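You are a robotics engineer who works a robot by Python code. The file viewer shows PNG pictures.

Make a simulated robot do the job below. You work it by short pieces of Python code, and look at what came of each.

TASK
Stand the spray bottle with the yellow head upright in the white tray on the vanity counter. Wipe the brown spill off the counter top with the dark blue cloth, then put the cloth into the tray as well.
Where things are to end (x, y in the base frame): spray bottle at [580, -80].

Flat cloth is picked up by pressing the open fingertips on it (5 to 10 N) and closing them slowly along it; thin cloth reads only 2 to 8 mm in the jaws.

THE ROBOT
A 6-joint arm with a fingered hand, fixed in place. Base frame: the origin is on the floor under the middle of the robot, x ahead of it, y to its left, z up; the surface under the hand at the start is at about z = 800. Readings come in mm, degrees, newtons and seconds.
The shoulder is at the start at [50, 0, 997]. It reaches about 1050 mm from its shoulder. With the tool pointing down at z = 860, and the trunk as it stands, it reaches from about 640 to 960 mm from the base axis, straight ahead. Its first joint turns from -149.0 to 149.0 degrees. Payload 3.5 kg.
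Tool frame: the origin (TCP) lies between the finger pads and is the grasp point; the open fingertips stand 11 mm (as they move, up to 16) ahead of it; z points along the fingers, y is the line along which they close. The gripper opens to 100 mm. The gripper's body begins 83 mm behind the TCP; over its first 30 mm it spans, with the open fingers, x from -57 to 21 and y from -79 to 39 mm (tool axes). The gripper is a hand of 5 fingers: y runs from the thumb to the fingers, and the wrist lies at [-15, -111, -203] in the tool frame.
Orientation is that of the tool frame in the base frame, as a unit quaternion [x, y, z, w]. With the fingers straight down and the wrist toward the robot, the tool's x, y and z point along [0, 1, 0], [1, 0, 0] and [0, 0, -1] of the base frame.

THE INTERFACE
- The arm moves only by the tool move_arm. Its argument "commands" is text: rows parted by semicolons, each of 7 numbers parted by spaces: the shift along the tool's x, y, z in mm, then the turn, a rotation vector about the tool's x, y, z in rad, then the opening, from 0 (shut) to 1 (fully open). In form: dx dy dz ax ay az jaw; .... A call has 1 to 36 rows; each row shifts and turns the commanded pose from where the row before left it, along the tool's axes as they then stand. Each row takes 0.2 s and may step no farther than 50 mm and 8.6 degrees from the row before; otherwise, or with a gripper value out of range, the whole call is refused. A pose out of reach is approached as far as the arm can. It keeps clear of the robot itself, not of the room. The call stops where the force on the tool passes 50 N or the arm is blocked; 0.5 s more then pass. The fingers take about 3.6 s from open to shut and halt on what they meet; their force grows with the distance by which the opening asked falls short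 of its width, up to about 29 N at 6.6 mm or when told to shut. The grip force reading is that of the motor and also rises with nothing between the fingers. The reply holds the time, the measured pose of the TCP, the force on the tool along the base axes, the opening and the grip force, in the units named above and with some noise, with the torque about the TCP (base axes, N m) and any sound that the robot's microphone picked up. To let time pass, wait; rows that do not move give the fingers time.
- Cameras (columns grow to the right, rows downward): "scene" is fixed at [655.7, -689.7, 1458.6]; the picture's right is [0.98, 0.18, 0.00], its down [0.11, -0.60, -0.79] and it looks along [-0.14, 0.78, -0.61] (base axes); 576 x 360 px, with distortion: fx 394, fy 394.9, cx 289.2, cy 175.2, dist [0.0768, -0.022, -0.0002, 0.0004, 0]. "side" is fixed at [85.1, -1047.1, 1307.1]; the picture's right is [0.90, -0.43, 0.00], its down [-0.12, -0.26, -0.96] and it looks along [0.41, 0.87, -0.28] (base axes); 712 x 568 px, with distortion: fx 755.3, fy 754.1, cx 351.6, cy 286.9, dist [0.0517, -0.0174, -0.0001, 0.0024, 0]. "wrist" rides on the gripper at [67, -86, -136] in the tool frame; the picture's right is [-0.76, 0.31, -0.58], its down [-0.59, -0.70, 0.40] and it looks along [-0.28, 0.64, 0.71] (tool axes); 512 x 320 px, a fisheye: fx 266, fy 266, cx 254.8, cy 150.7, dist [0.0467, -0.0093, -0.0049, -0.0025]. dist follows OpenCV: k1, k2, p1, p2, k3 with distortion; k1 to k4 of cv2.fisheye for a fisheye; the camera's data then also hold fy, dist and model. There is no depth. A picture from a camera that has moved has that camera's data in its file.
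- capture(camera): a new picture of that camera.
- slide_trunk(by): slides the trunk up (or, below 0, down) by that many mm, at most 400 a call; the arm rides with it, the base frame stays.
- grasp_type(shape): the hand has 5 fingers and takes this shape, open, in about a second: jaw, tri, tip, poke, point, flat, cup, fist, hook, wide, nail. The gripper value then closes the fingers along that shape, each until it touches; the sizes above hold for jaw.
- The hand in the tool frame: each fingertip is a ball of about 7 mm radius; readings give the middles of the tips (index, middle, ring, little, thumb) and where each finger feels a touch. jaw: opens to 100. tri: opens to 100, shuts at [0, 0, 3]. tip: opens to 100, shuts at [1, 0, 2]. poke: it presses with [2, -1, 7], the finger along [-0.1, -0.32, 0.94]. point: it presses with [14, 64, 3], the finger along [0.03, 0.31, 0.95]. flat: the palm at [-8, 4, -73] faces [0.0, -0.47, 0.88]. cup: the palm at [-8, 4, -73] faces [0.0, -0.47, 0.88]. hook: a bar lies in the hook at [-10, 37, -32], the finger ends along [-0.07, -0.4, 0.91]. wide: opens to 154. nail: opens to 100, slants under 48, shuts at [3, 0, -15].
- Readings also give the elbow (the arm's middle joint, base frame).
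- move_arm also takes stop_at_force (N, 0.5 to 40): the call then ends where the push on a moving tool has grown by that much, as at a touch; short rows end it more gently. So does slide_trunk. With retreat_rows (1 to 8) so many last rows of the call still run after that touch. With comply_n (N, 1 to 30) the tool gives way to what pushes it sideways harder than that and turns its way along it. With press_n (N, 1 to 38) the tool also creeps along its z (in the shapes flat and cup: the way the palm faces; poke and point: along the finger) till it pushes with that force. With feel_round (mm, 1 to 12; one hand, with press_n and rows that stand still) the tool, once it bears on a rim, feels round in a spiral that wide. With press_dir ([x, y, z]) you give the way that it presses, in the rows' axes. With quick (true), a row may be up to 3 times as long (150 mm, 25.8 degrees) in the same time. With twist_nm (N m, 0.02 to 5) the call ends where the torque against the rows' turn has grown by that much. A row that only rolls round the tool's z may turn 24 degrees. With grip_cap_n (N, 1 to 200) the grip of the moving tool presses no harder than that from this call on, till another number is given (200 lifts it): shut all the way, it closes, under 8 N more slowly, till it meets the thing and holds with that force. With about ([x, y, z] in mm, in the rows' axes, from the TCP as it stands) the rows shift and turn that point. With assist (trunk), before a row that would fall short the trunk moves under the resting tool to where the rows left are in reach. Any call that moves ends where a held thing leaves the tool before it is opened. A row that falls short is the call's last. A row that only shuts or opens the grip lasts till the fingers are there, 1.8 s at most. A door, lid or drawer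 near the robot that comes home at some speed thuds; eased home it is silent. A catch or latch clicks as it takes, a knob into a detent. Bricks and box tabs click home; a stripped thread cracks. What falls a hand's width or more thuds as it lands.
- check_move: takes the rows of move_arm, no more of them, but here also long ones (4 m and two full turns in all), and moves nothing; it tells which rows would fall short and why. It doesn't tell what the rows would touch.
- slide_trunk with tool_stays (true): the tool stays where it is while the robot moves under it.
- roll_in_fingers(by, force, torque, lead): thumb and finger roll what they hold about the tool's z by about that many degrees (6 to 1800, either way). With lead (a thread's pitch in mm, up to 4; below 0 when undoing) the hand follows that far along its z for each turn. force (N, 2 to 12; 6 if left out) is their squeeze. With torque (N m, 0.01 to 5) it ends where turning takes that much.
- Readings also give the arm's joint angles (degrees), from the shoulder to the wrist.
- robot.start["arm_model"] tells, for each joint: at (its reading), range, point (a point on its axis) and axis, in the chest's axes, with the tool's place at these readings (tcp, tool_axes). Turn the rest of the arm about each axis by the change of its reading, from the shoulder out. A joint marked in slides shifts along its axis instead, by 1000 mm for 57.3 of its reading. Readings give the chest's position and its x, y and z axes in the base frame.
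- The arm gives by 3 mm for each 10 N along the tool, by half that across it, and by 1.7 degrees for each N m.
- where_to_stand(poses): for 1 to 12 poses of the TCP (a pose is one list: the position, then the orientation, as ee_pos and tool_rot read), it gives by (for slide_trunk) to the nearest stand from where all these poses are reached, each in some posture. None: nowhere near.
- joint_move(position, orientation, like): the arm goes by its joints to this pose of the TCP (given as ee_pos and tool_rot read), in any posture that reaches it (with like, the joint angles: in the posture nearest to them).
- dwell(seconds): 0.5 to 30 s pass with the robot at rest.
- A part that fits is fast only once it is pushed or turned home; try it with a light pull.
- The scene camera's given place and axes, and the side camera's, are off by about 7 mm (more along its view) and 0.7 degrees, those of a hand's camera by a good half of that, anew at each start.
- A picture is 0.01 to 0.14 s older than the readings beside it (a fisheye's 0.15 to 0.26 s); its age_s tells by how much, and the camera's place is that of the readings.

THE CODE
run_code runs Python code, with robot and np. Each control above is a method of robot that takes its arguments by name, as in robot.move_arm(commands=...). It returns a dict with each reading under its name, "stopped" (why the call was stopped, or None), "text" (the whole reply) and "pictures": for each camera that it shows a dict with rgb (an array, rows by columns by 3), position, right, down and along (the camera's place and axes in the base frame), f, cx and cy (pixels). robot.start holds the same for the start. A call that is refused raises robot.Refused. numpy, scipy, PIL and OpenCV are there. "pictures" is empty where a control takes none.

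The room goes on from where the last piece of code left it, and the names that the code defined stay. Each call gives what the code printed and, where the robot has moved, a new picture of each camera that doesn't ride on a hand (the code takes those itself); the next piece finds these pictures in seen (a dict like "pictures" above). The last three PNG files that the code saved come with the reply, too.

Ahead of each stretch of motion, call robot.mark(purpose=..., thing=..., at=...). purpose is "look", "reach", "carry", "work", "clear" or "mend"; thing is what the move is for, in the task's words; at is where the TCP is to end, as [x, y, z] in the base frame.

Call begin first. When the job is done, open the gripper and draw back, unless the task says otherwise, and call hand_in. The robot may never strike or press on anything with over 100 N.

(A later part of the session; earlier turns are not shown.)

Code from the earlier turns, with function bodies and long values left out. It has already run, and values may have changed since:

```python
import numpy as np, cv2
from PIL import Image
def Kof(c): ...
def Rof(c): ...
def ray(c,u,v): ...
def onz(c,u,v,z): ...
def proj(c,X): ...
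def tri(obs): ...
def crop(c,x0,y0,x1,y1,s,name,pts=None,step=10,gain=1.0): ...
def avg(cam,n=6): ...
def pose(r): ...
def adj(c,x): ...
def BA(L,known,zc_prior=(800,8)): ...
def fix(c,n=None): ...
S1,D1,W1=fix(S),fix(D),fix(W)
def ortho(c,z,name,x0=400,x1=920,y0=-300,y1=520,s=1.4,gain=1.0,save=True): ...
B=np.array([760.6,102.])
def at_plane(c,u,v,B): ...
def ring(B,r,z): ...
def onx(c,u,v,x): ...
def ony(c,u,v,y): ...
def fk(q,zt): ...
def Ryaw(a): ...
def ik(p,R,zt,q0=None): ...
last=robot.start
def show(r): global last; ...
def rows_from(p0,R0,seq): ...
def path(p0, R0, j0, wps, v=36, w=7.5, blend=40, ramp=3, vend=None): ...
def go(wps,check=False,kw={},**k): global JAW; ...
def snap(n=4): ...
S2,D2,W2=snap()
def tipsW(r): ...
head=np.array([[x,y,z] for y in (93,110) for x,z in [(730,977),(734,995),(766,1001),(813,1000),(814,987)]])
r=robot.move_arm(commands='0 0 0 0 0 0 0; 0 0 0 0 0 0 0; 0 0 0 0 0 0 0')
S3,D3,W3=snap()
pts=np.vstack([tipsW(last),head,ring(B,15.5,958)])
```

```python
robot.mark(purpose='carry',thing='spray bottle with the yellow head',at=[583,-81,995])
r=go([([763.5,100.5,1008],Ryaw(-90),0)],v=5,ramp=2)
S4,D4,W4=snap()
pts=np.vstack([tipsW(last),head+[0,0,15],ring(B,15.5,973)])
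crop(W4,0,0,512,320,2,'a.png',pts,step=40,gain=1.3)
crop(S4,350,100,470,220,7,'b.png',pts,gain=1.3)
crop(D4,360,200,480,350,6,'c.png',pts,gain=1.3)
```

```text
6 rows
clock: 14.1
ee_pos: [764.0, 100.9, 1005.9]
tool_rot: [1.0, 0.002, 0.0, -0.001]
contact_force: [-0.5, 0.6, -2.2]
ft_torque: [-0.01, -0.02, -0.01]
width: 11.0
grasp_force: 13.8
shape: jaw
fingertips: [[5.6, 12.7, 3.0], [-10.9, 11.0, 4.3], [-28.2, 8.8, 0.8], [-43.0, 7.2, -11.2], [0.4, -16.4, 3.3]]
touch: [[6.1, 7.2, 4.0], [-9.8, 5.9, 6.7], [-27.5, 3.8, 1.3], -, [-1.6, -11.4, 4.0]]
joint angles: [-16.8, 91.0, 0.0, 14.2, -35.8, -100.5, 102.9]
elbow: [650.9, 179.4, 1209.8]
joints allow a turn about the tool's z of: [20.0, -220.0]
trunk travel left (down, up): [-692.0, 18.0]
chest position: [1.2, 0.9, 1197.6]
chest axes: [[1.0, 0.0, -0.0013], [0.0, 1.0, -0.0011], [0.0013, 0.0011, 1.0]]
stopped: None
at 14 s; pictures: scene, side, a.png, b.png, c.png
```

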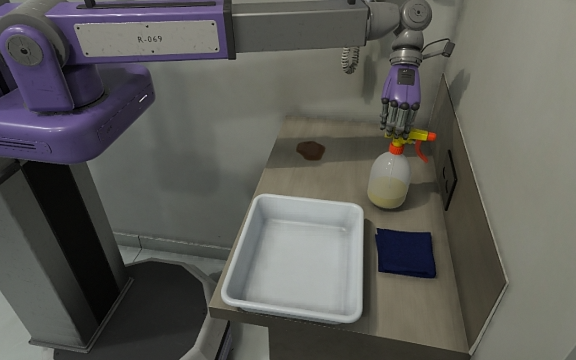

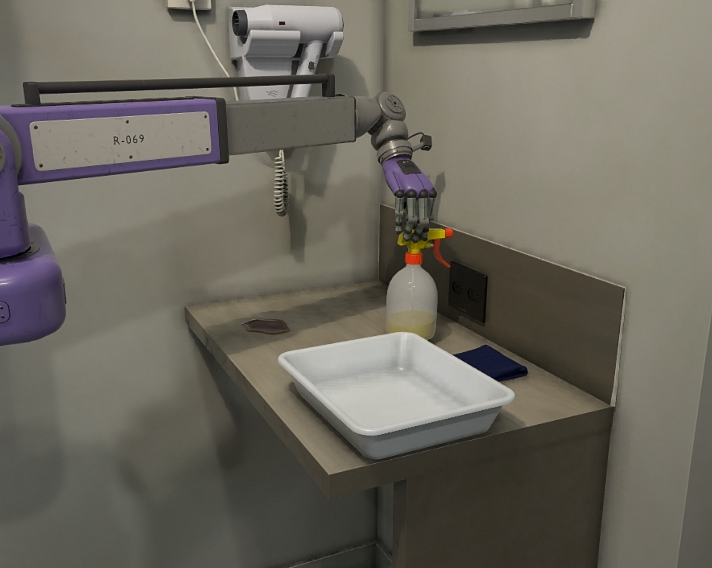

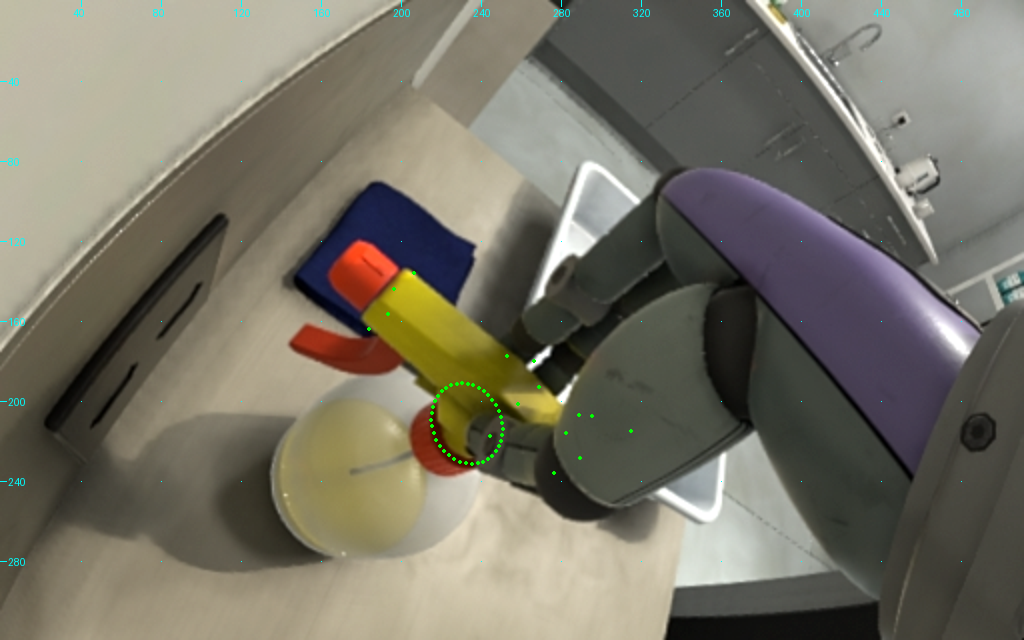

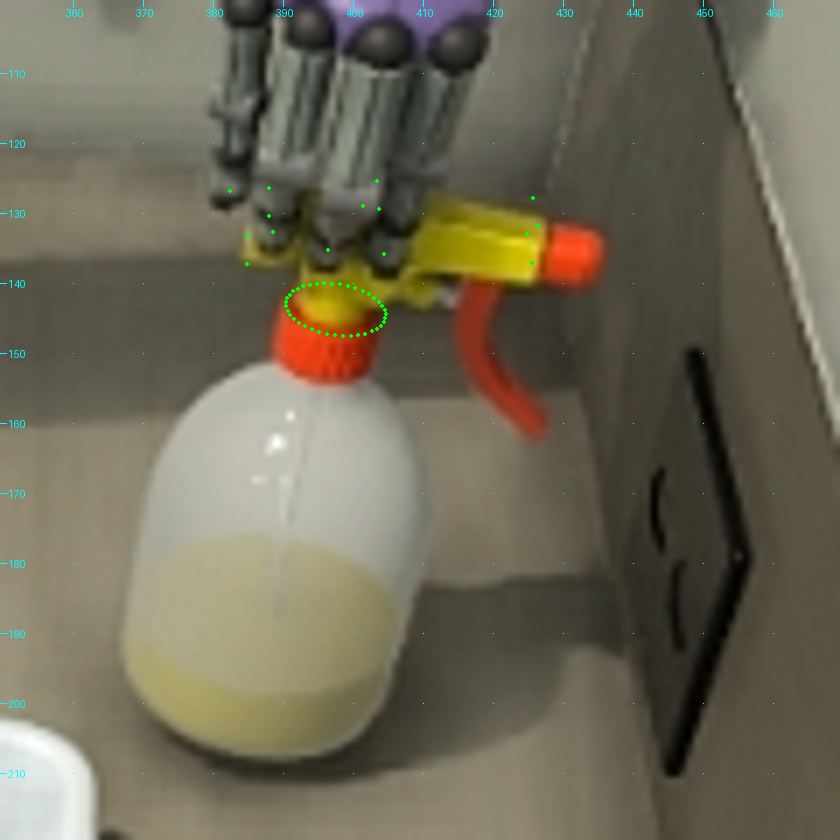

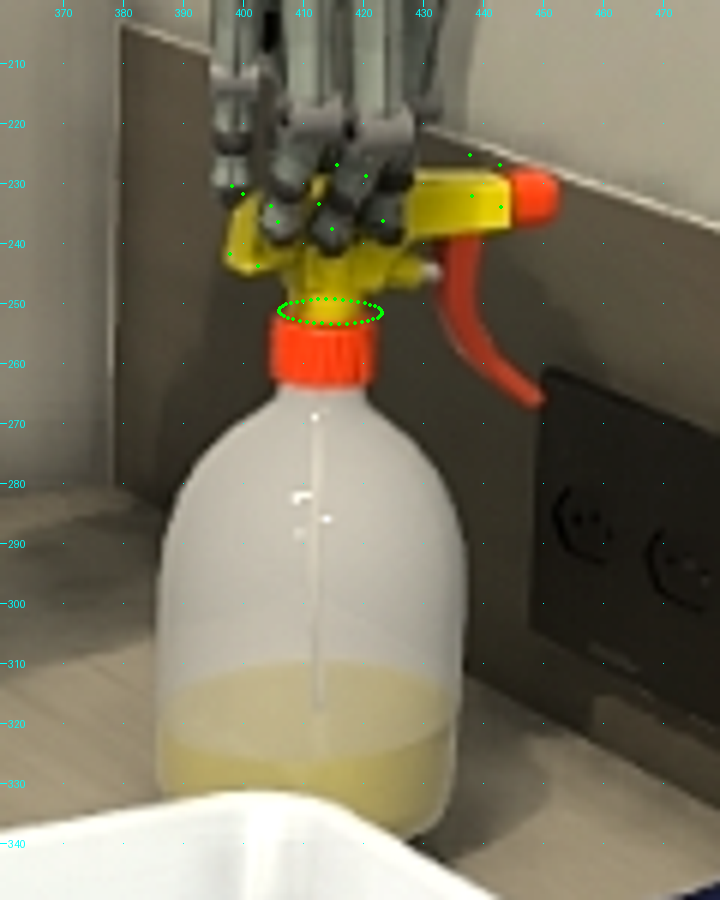

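```python
r=go([([762,99,1092],Ryaw(-90),0),([586,-81,1092],Ryaw(-90),0),([586,-81,1012],Ryaw(-90),0)],v=26,blend=40,ramp=3)
S5,D5,W5=snap()
T=np.array([580,-80.]);dz=last['ee_pos'][2]-993
pts=np.vstack([ring(T,46,z+dz) for z in (810,885)]+[ring(T,15.5,958+dz)])
crop(S5,260,150,360,290,6,'b.png',pts)
crop(D5,340,250,450,420,5,'c.png',pts)
```

```text
20 rows
clock: 18.9
ee_pos: [584.7, -81.8, 1011.7]
tool_rot: [1.0, -0.002, 0.001, -0.001]
contact_force: [0.3, 0.1, -2.6]
ft_torque: [0.01, 0.01, 0.01]
width: 6.4
grasp_force: 29.2
shape: jaw
fingertips: [[4.0, 13.2, 2.9], [-12.2, 9.7, 4.0], [-27.5, 7.6, 0.1], [-43.0, 7.2, -11.2], [-0.1, -13.7, 2.5]]
touch: [[5.4, 9.0, 2.3], [-10.6, 5.9, 3.4], [-27.4, 2.0, 0.2], -, [-1.2, -9.5, 2.3]]
joint angles: [-3.3, 91.9, 0.0, 2.3, -36.9, -93.5, 91.7]
elbow: [467.2, 22.7, 1212.1]
joints allow a turn about the tool's z of: [40.0, -20.0]
trunk travel left (down, up): [-692.0, 18.0]
chest position: [0.7, 0.4, 1197.6]
chest axes: [[1.0, 0.0, -0.0008], [0.0, 1.0, -0.0006], [0.0008, 0.0006, 1.0]]
stopped: None
at 19 s; pictures: scene, side, b.png, c.png
```

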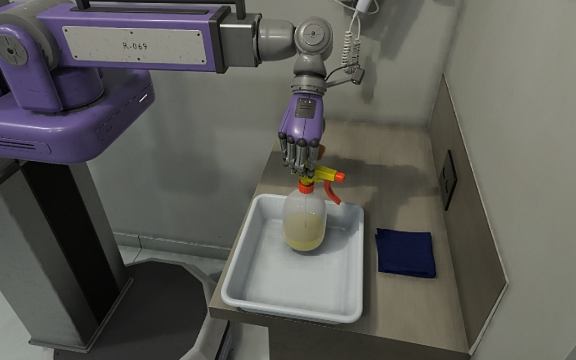

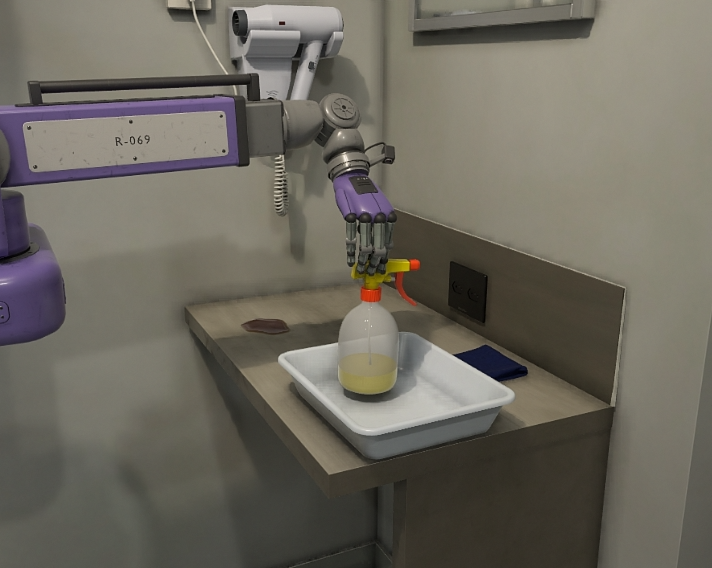

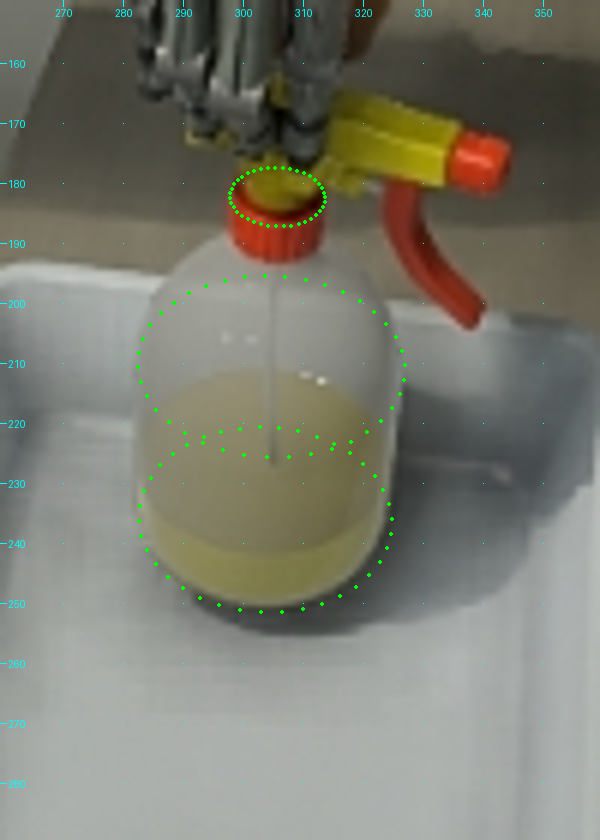

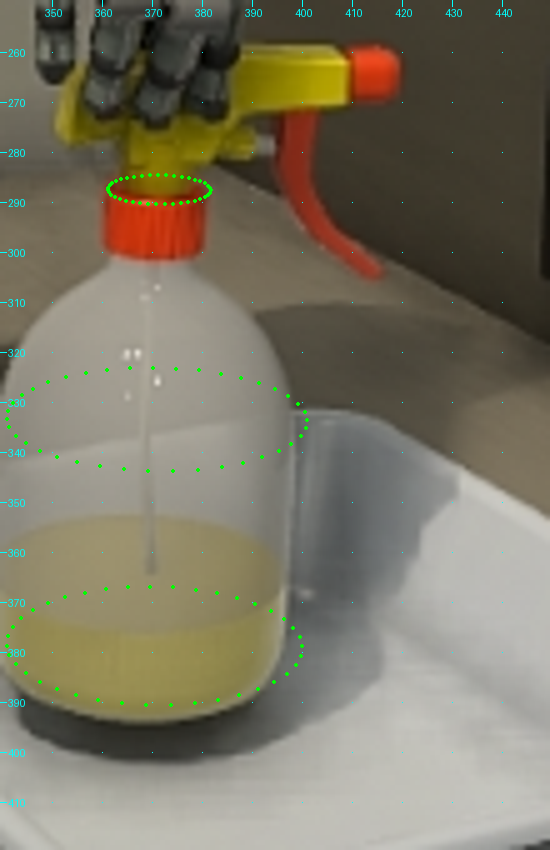

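```python
r=go([([586.3,-84,1001],Ryaw(-90),0),([586.3,-84,990],Ryaw(-90),0)],v=3,ramp=0,blend=3,kw=dict(stop_at_force=3))
S5,D5,W5=snap()
dz=3
pts=np.vstack([ring(T,46,z+dz) for z in (810,885)]+[ring(T,15.5,958+dz)])
crop(S5,260,150,360,290,6,'b.png',pts)
crop(D5,325,250,435,420,5,'c.png',pts)
```

```text
8 rows
clock: 21.1
ee_pos: [586.1, -83.3, 998.4]
tool_rot: [1.0, -0.002, 0.001, -0.001]
contact_force: [0.6, 0.6, -0.8]
ft_torque: [-0.04, -0.01, 0.01]
width: 5.9
grasp_force: 28.9
shape: jaw
fingertips: [[5.3, 11.4, 2.9], [-12.2, 9.7, 4.0], [-27.5, 7.6, 0.1], [-43.0, 7.2, -11.2], [-0.1, -13.7, 2.5]]
touch: [[5.7, 8.8, 2.7], [-11.0, 6.2, 3.4], [-26.8, 3.1, -0.6], -, [-1.2, -10.4, 3.6]]
joint angles: [-3.0, 90.5, 0.0, 2.4, -36.8, -92.3, 92.3]
elbow: [472.0, 22.1, 1201.1]
joints allow a turn about the tool's z of: [40.0, -20.0]
trunk travel left (down, up): [-693.0, 17.0]
chest position: [0.5, 0.4, 1197.6]
chest axes: [[1.0, 0.0, -0.0007], [0.0, 1.0, -0.0007], [0.0007, 0.0007, 1.0]]
stopped in row 7: the force on the tool changed by as much as was asked; the commanded pose now lies on the row's line, as far along as the tool got
stopped: stopped in row 7: the force on the tool changed by as much as was asked; the commanded pose now lies on the row's line, as far along as the tool got
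at 22 s; pictures: scene, side, b.png, c.png
```

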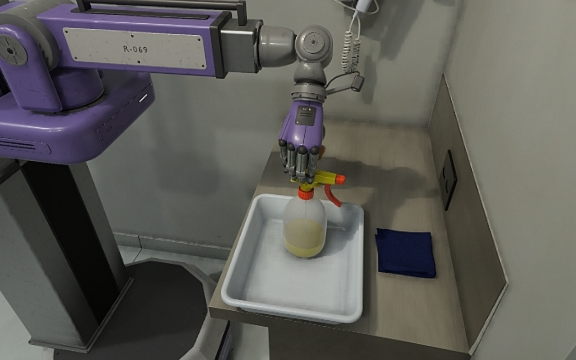

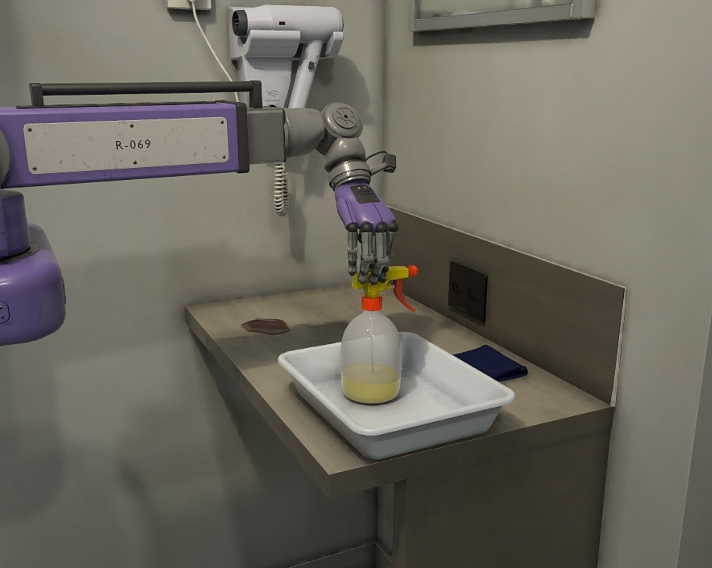

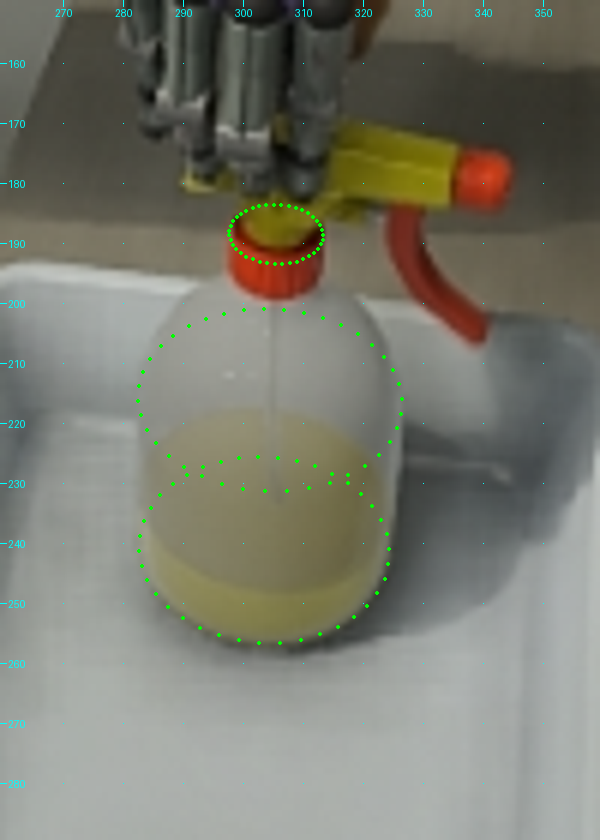

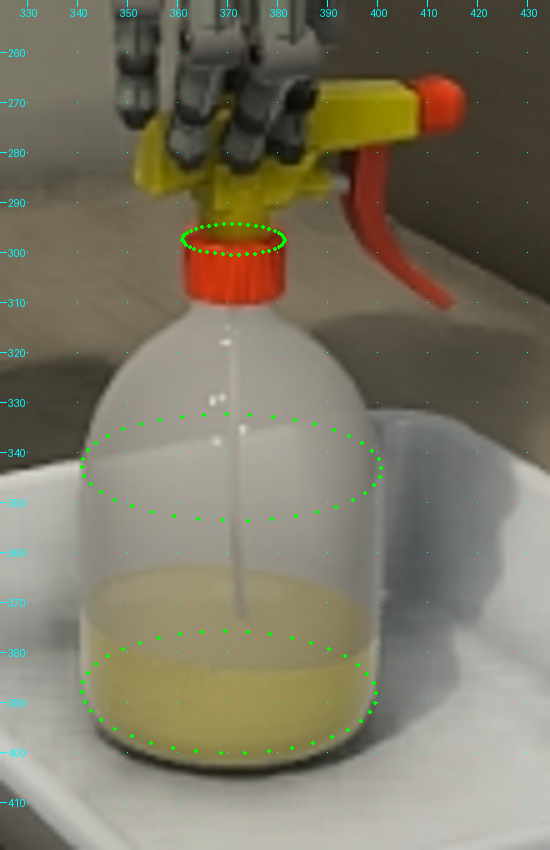

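```python
c=W3['position']; print(c)
pts=[c+[dx,0,dz] for dx in (-20,0,10,20,30) for dz in (0,20)]
crop(S3,380,0,480,90,8,'a.png',pts,gain=1.4)
c=W5['position']; print(c)
pts=[c+[dx,0,dz] for dx in (-20,0,10,20,30) for dz in (0,20)]
crop(D5,310,95,420,200,7,'b.png',pts,gain=1.4)
ims=[ortho(c,806,'',x0=700,x1=910,y0=-160,y1=50,s=2.2,gain=2,save=False) for c in (S5,W2,W1)]
o=Image.new('RGB',(ims[0].width*3,ims[0].height))
for i,m in enumerate(ims):o.paste(m,(i*m.width,0))
o.save('c.png')
```

```text
[ 832.43546689  186.91552233 1126.81591481]
[ 652.13677474    4.01700939 1132.81842993]
at 22 s; pictures: a.png, b.png, c.png
```

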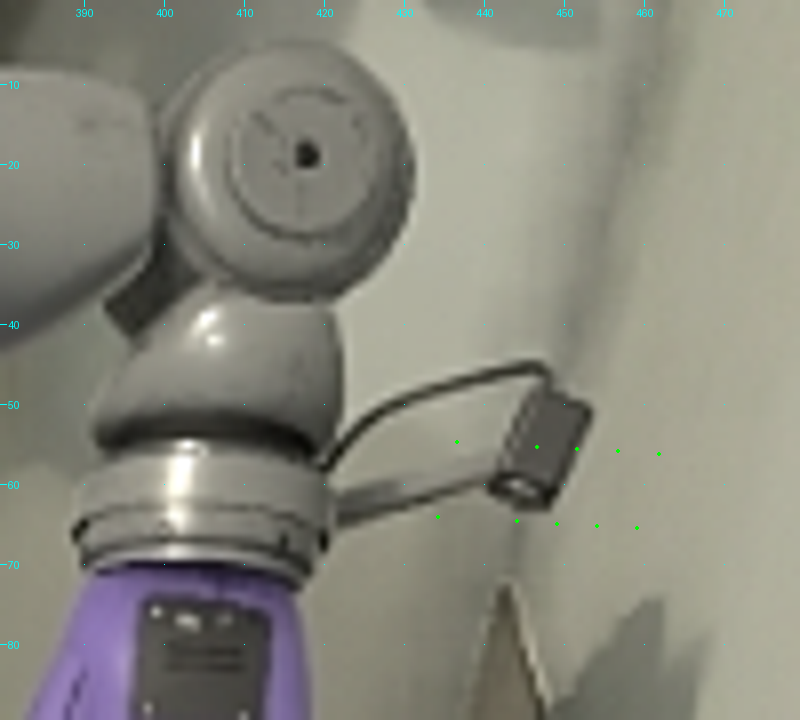

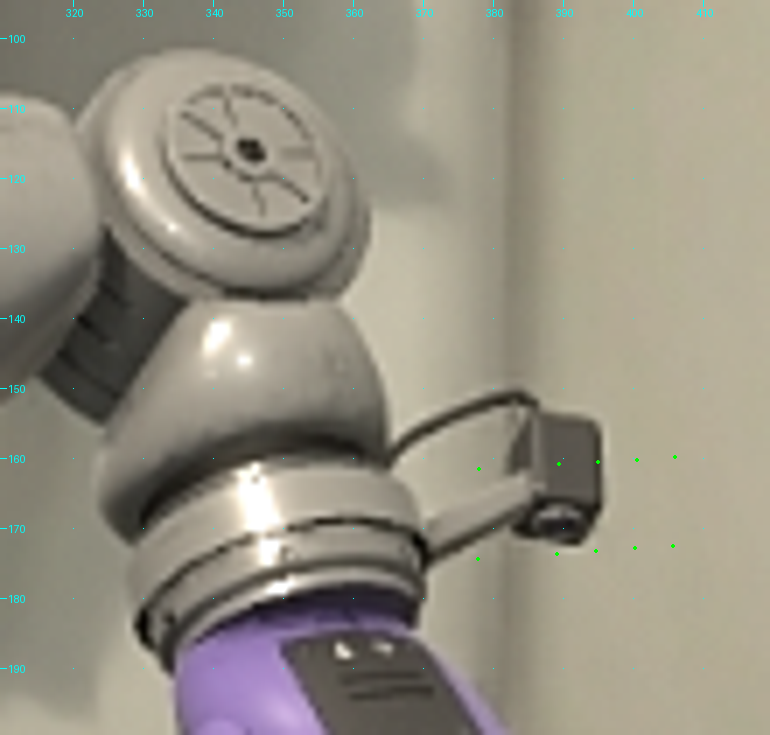

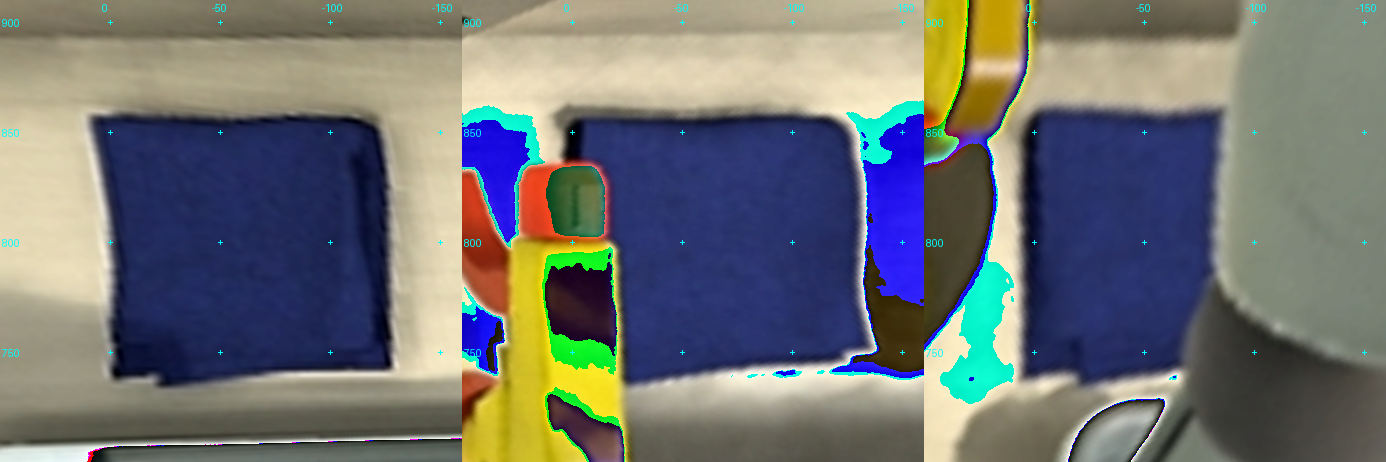

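```python
robot.mark(purpose='clear',thing='spray bottle with the yellow head',at=[586,-83,1050])
r=robot.move_arm(commands='0 0 0.5 0 0 0 0.2; 0 0 0 0 0 0 0.45'); JAW=0.45; show(r)
S6,D6,W6=snap(2)
crop(D6,325,250,435,420,5,'c.png',ring(T,15.5,961))
crop(W6,0,0,512,320,2,'a.png',step=40,gain=1.3)
```

```text
clock: 23.4
ee_pos: [586.2, -81.9, 998.3]
tool_rot: [1.0, -0.002, 0.0, -0.001]
contact_force: [-0.3, 0.5, -0.4]
ft_torque: [0.02, 0.0, 0.02]
width: 45.3
grasp_force: 0.1
shape: jaw
fingertips: [[6.0, 30.1, 3.7], [-11.6, 30.0, 4.4], [-27.9, 30.2, -0.3], [-43.0, 31.5, -11.9], [-0.6, -31.4, 2.2]]
joint angles: [-3.0, 90.5, 0.0, 2.4, -36.8, -92.3, 92.4]
elbow: [472.0, 22.1, 1201.1]
joints allow a turn about the tool's z of: [40.0, -20.0]
trunk travel left (down, up): [-693.0, 17.0]
chest position: [0.5, 0.4, 1197.6]
chest axes: [[1.0, 0.0, -0.0006], [0.0, 1.0, -0.0007], [0.0006, 0.0007, 1.0]]
stopped: None
at 23 s; pictures: scene, side, c.png, a.png
```

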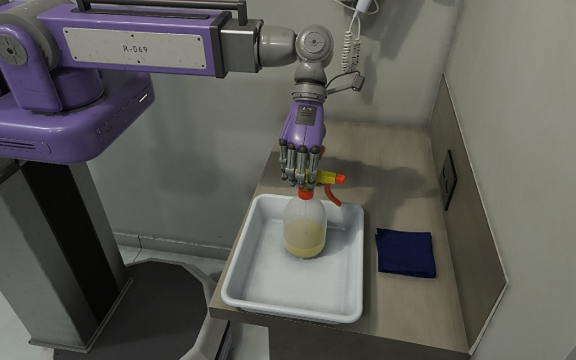

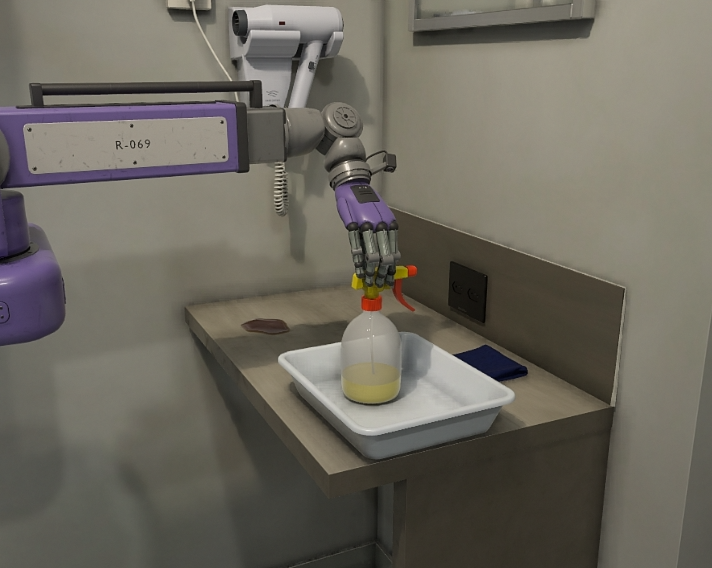

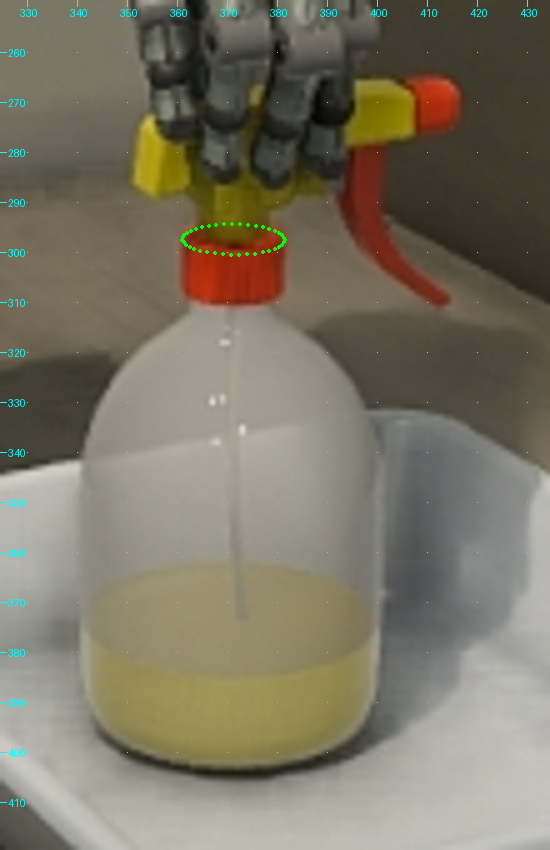

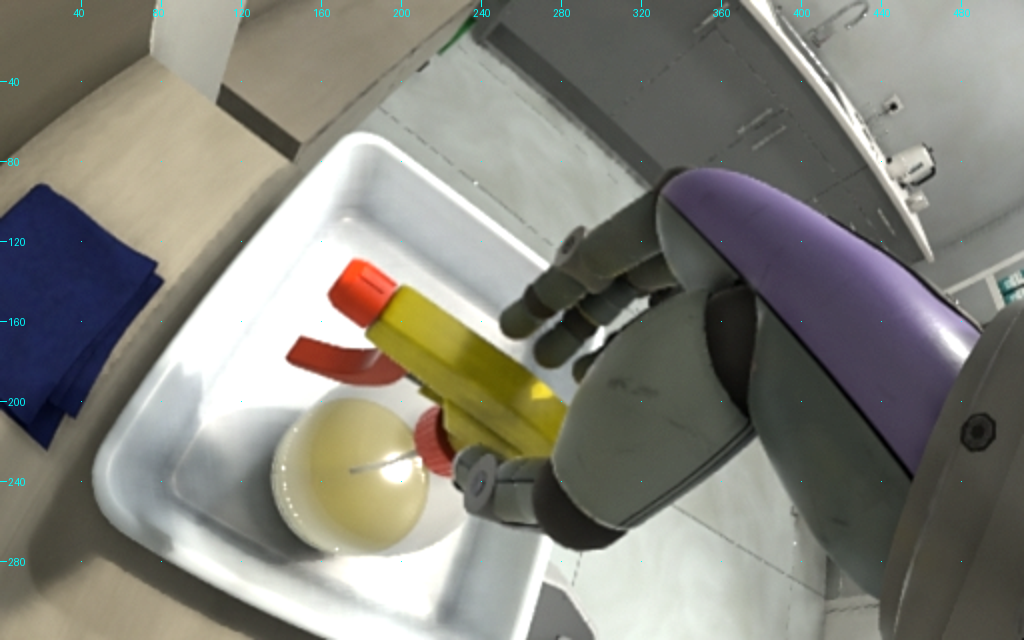

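```python
robot.mark(purpose='reach',thing='dark blue cloth',at=[800,-62,812])
wps=[([590,-82,1055],Ryaw(-90),0.52),([790,-64,1050],Ryaw(-86),0.72),([799,-62,845],Ryaw(-85),0.72)]
go(wps,check=True,blend=50)
r=go(wps,blend=50)
S7,D7,W7=snap()
crop(W7,0,0,512,320,2,'a.png',np.c_[tipsW(last)[:,:2],np.full(5,808)],step=40,gain=1.6)
crop(S7,340,90,500,300,4,'b.png',np.c_[tipsW(last)[:,:2],np.full(5,808)],step=20,gain=1.6)
```

```text
16 rows
every row is in reach
fingertips at the last pose, as now bent (base frame): [[808.0, -92.0, 840.0], [791.0, -93.0, 840.0], [774.0, -95.0, 844.0], [759.0, -97.0, 857.0], [796.0, -31.0, 842.0]]
16 rows
clock: 27.2
ee_pos: [800.2, -61.1, 842.7]
tool_rot: [0.999, 0.044, -0.002, 0.004]
contact_force: [0.4, 0.0, 0.5]
ft_torque: [0.0, 0.0, -0.03]
width: 71.4
grasp_force: 0.1
shape: jaw
fingertips: [[6.0, 42.5, 3.5], [-10.9, 42.4, 4.3], [-28.1, 43.5, -0.1], [-42.6, 43.8, -15.8], [-0.2, -43.9, 2.5]]
joint angles: [-3.9, 78.2, 0.0, 15.0, -38.1, -80.0, 96.3]
elbow: [676.7, 45.0, 1066.5]
joints allow a turn about the tool's z of: [40.0, -180.0]
trunk travel left (down, up): [-693.0, 17.0]
chest position: [1.0, 0.4, 1197.6]
chest axes: [[1.0, 0.0, -0.0011], [0.0, 1.0, -0.0007], [0.0011, 0.0007, 1.0]]
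stopped: None
at 27 s; pictures: scene, side, a.png, b.png
```

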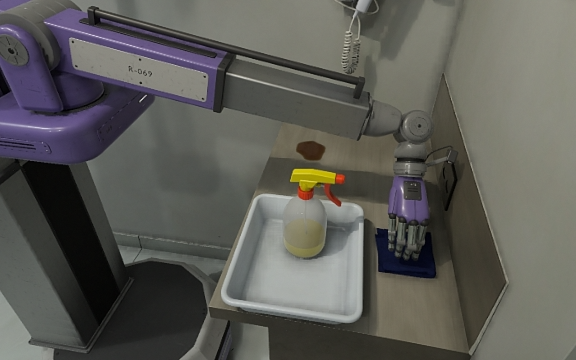

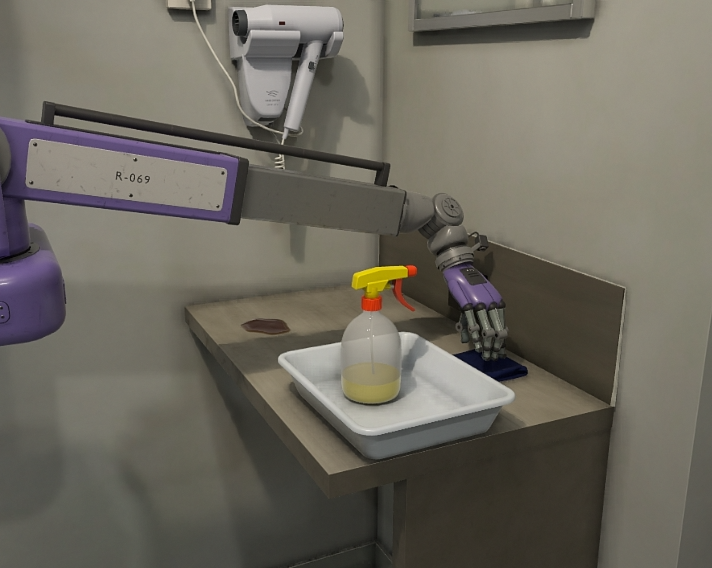

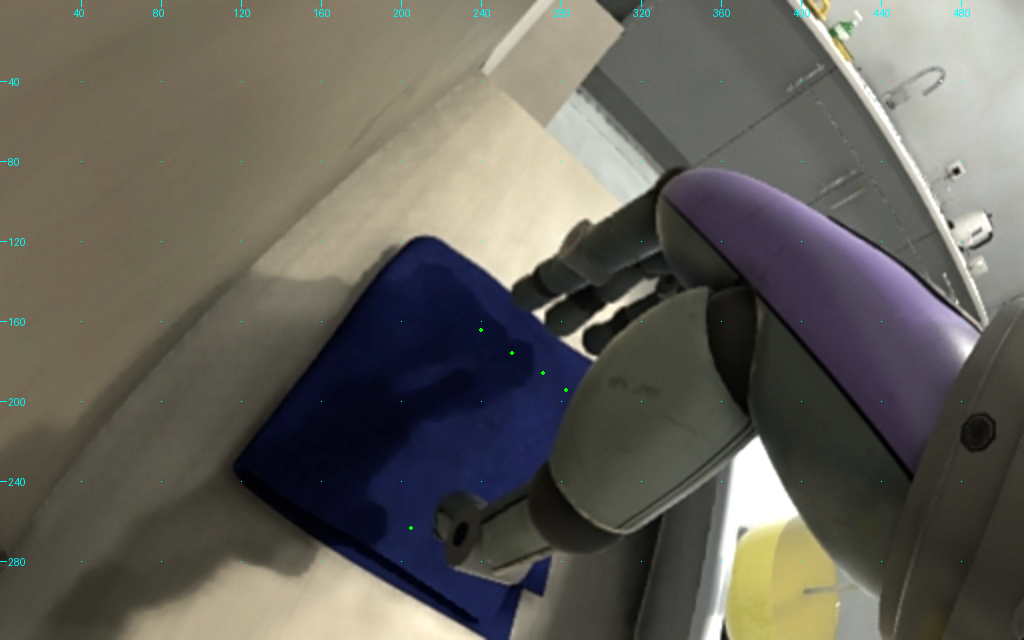

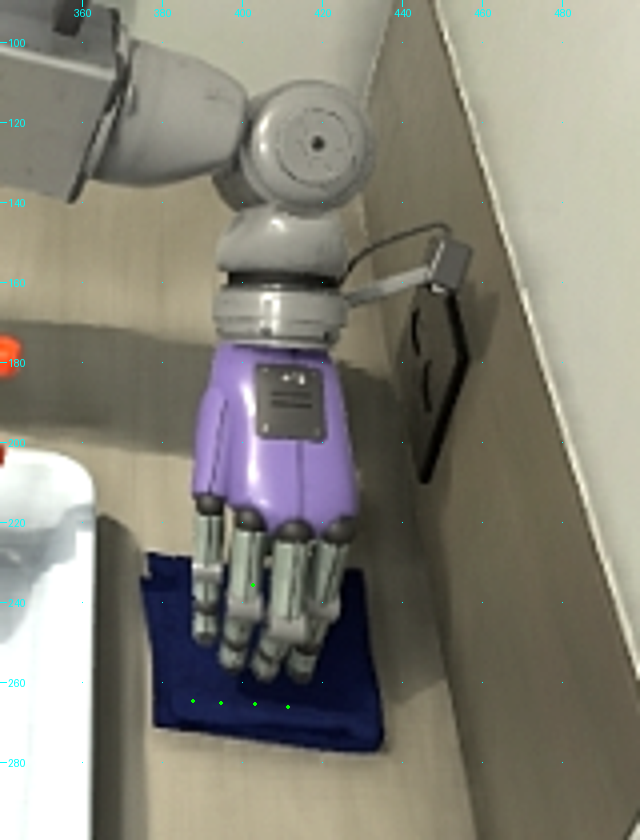

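```python
r=go([([800,-62,806],Ryaw(-85),0.72)],v=4.5,ramp=0,kw=dict(stop_at_force=5))
S7,D7,W7=snap(2)
crop(W7,0,0,512,320,2,'a.png',step=40,gain=1.6)
```

```text
9 rows
clock: 29.4
ee_pos: [800.3, -63.9, 817.9]
tool_rot: [0.999, 0.044, 0.001, 0.002]
contact_force: [-0.9, -0.6, 2.9]
ft_torque: [-0.01, -0.02, 0.02]
width: 70.8
grasp_force: 0.1
shape: jaw
fingertips: [[6.0, 42.5, 3.5], [-10.9, 42.4, 4.3], [-28.1, 43.5, -0.1], [-42.6, 43.8, -15.8], [-0.2, -43.9, 2.5]]
joint angles: [-3.6, 76.3, 0.0, 15.2, -38.0, -78.1, 97.4]
elbow: [676.8, 41.3, 1041.9]
joints allow a turn about the tool's z of: [30.0, -180.0]
trunk travel left (down, up): [-693.0, 17.0]
chest position: [0.6, 0.5, 1197.6]
chest axes: [[1.0, 0.0, -0.0007], [0.0, 1.0, -0.0007], [0.0007, 0.0007, 1.0]]
stopped in row 9: the force on the tool changed by as much as was asked; the commanded pose now lies on the row's line, as far along as the tool got
stopped: stopped in row 9: the force on the tool changed by as much as was asked; the commanded pose now lies on the row's line, as far along as the tool got
at 29 s; pictures: scene, side, a.png
```

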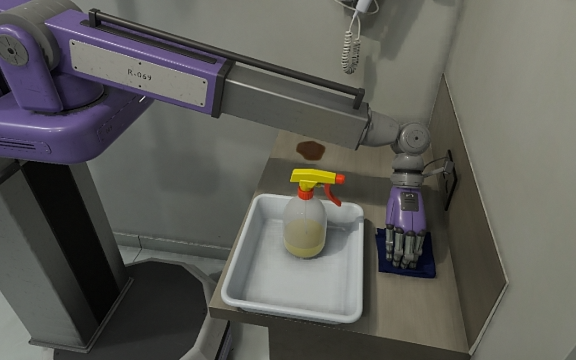

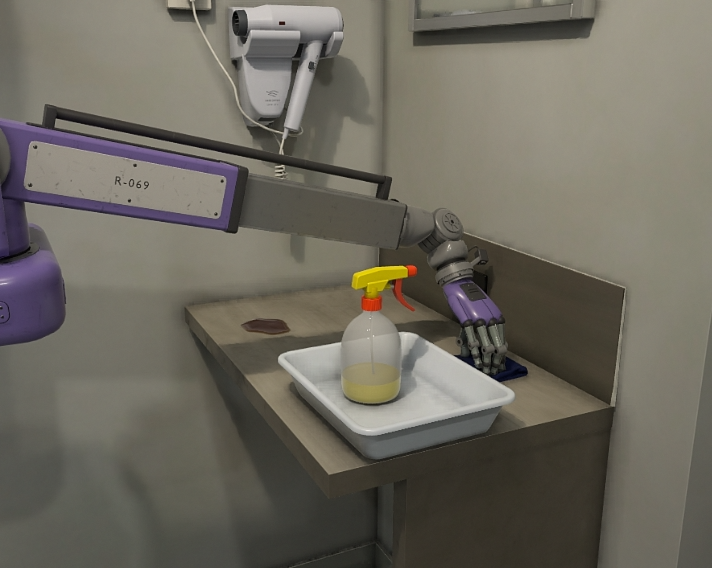

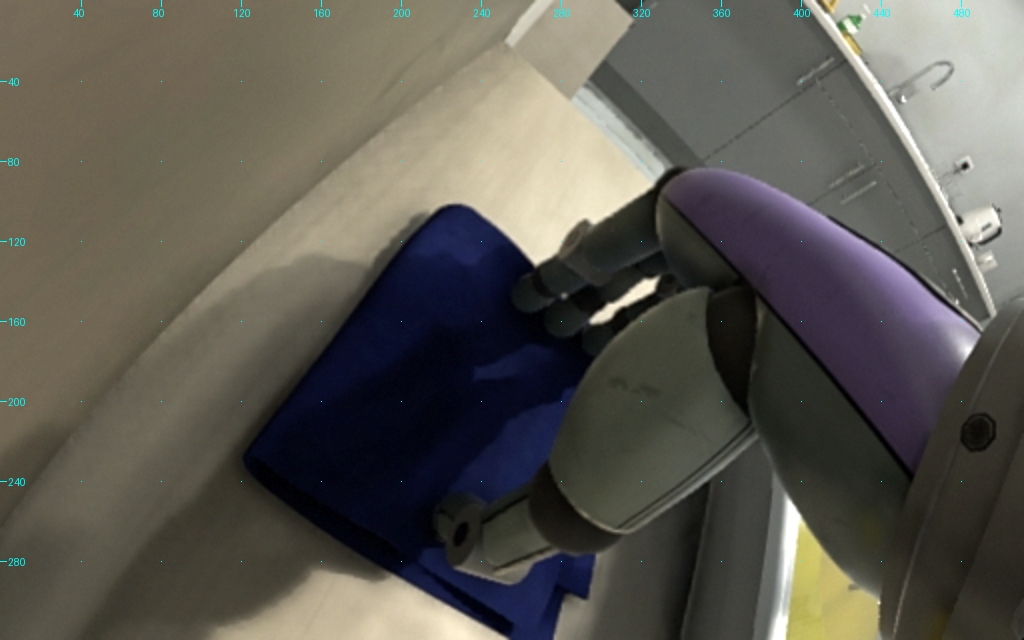

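```python
js=[0.72]*4+list(np.linspace(0.72,0,19)[1:])+[0,0]
r=robot.move_arm(commands='; '.join('0 0 0 0 0 0 %.3f'%j for j in js),press_n=8); JAW=0; show(r)
S8,D8,W8=snap(3)
crop(W8,0,0,512,320,2,'a.png',step=40,gain=1.8)
crop(S8,360,200,460,300,8,'b.png',gain=2.0)
crop(D8,440,310,540,400,8,'c.png',gain=2.0)
```

```text
clock: 36.5
ee_pos: [799.1, -64.5, 816.2]
tool_rot: [0.999, 0.045, 0.002, 0.004]
contact_force: [1.2, -1.2, 8.6]
mean force: [0.13, -0.64, 7.4]
ft_torque: [-0.16, 0.02, 0.05]
width: 12.9
grasp_force: 29.3
shape: jaw
fingertips: [[7.1, 17.4, 3.3], [-10.8, 16.5, 4.7], [-27.0, 11.8, 1.0], [-41.9, 10.9, -12.0], [3.1, -6.3, -1.5]]
joint angles: [-3.6, 76.1, 0.0, 15.3, -38.3, -78.0, 97.5]
elbow: [678.7, 38.0, 1042.3]
joints allow a turn about the tool's z of: [30.0, -180.0]
trunk travel left (down, up): [-693.0, 17.0]
chest position: [0.2, 2.3, 1198.7]
chest axes: [[1.0, 0.0, -0.0004], [0.0, 1.0, -0.0007], [0.0004, 0.0007, 1.0]]
stopped: None
at 37 s; pictures: scene, side, a.png, b.png, c.png
```

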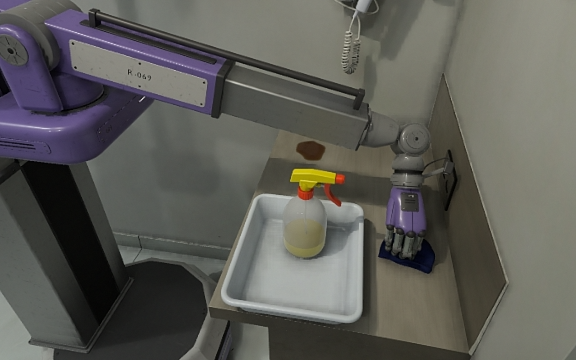

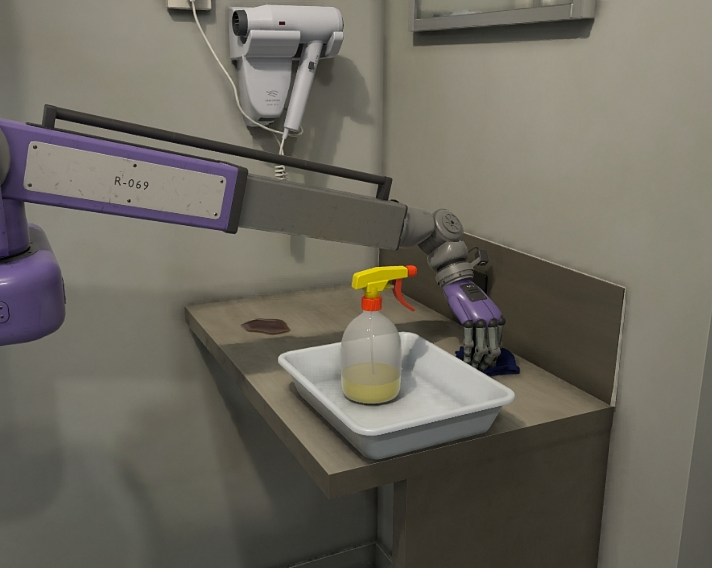

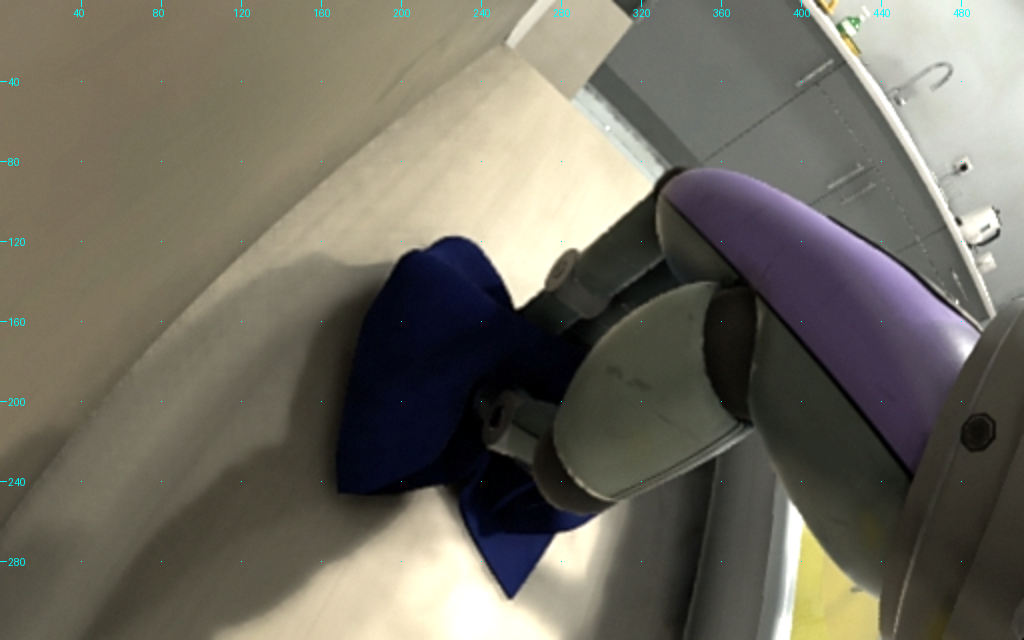

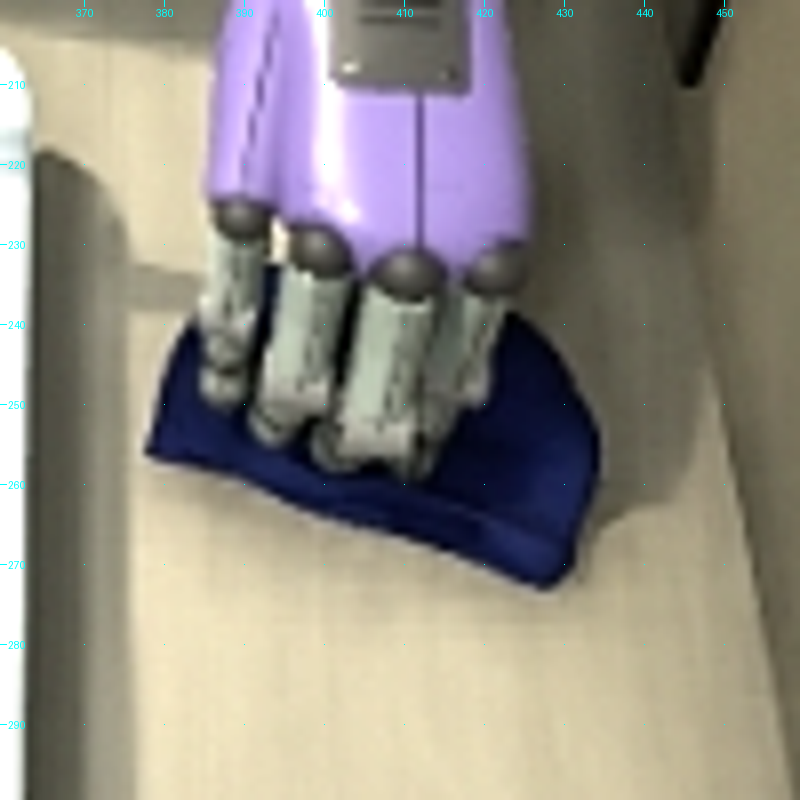

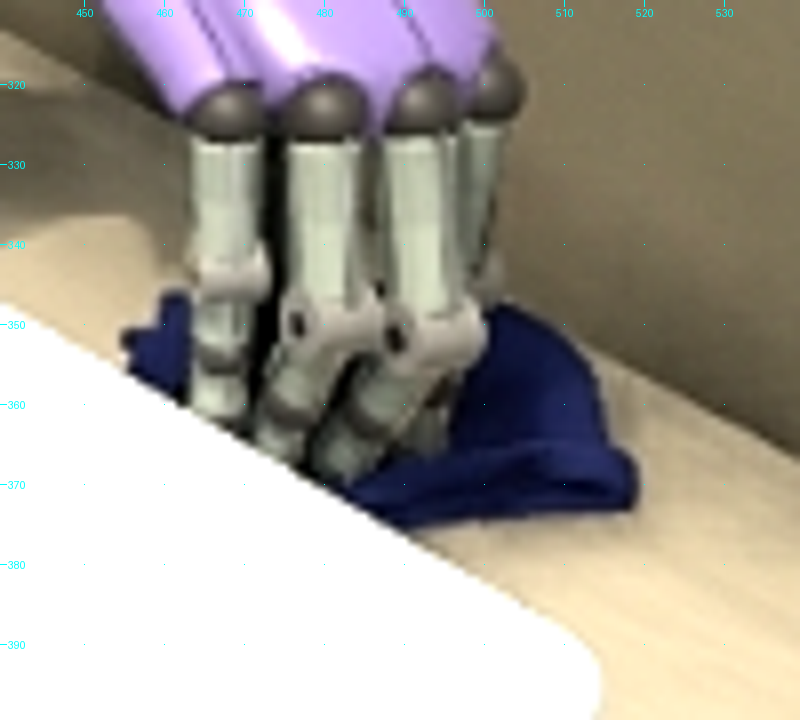

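```python
robot.mark(purpose='carry',thing='dark blue cloth',at=[536,200,818])
r=go([([798,-62,860],Ryaw(-85),0),([790,-40,915],Ryaw(-78),0)],v=22,ramp=2)
S9,D9,W9=snap(3)
crop(W9,0,0,512,320,2,'a.png',step=40,gain=1.8)
crop(S9,360,160,460,280,7,'b.png',gain=2.0)
crop(D9,425,260,535,390,7,'c.png',gain=2.0)
```

```text
7 rows
clock: 38.6
ee_pos: [791.2, -40.5, 912.0]
tool_rot: [0.995, 0.103, -0.003, -0.005]
contact_force: [0.0, 0.5, -0.7]
ft_torque: [0.02, 0.0, -0.02]
width: 12.2
grasp_force: 29.1
shape: jaw
fingertips: [[6.0, 18.1, 4.2], [-10.8, 16.5, 4.7], [-28.2, 10.0, 0.5], [-42.0, 10.5, -12.2], [3.1, -6.3, -1.5]]
joint angles: [-5.1, 83.5, 0.0, 13.2, -36.6, -80.8, 88.4]
elbow: [656.4, 54.5, 1129.0]
joints allow a turn about the tool's z of: [50.0, -190.0]
trunk travel left (down, up): [-693.0, 17.0]
chest position: [0.8, 0.5, 1198.3]
chest axes: [[1.0, 0.0, -0.0011], [0.0, 1.0, -0.0008], [0.0011, 0.0008, 1.0]]
stopped: None
at 39 s; pictures: scene, side, a.png, b.png, c.png
```

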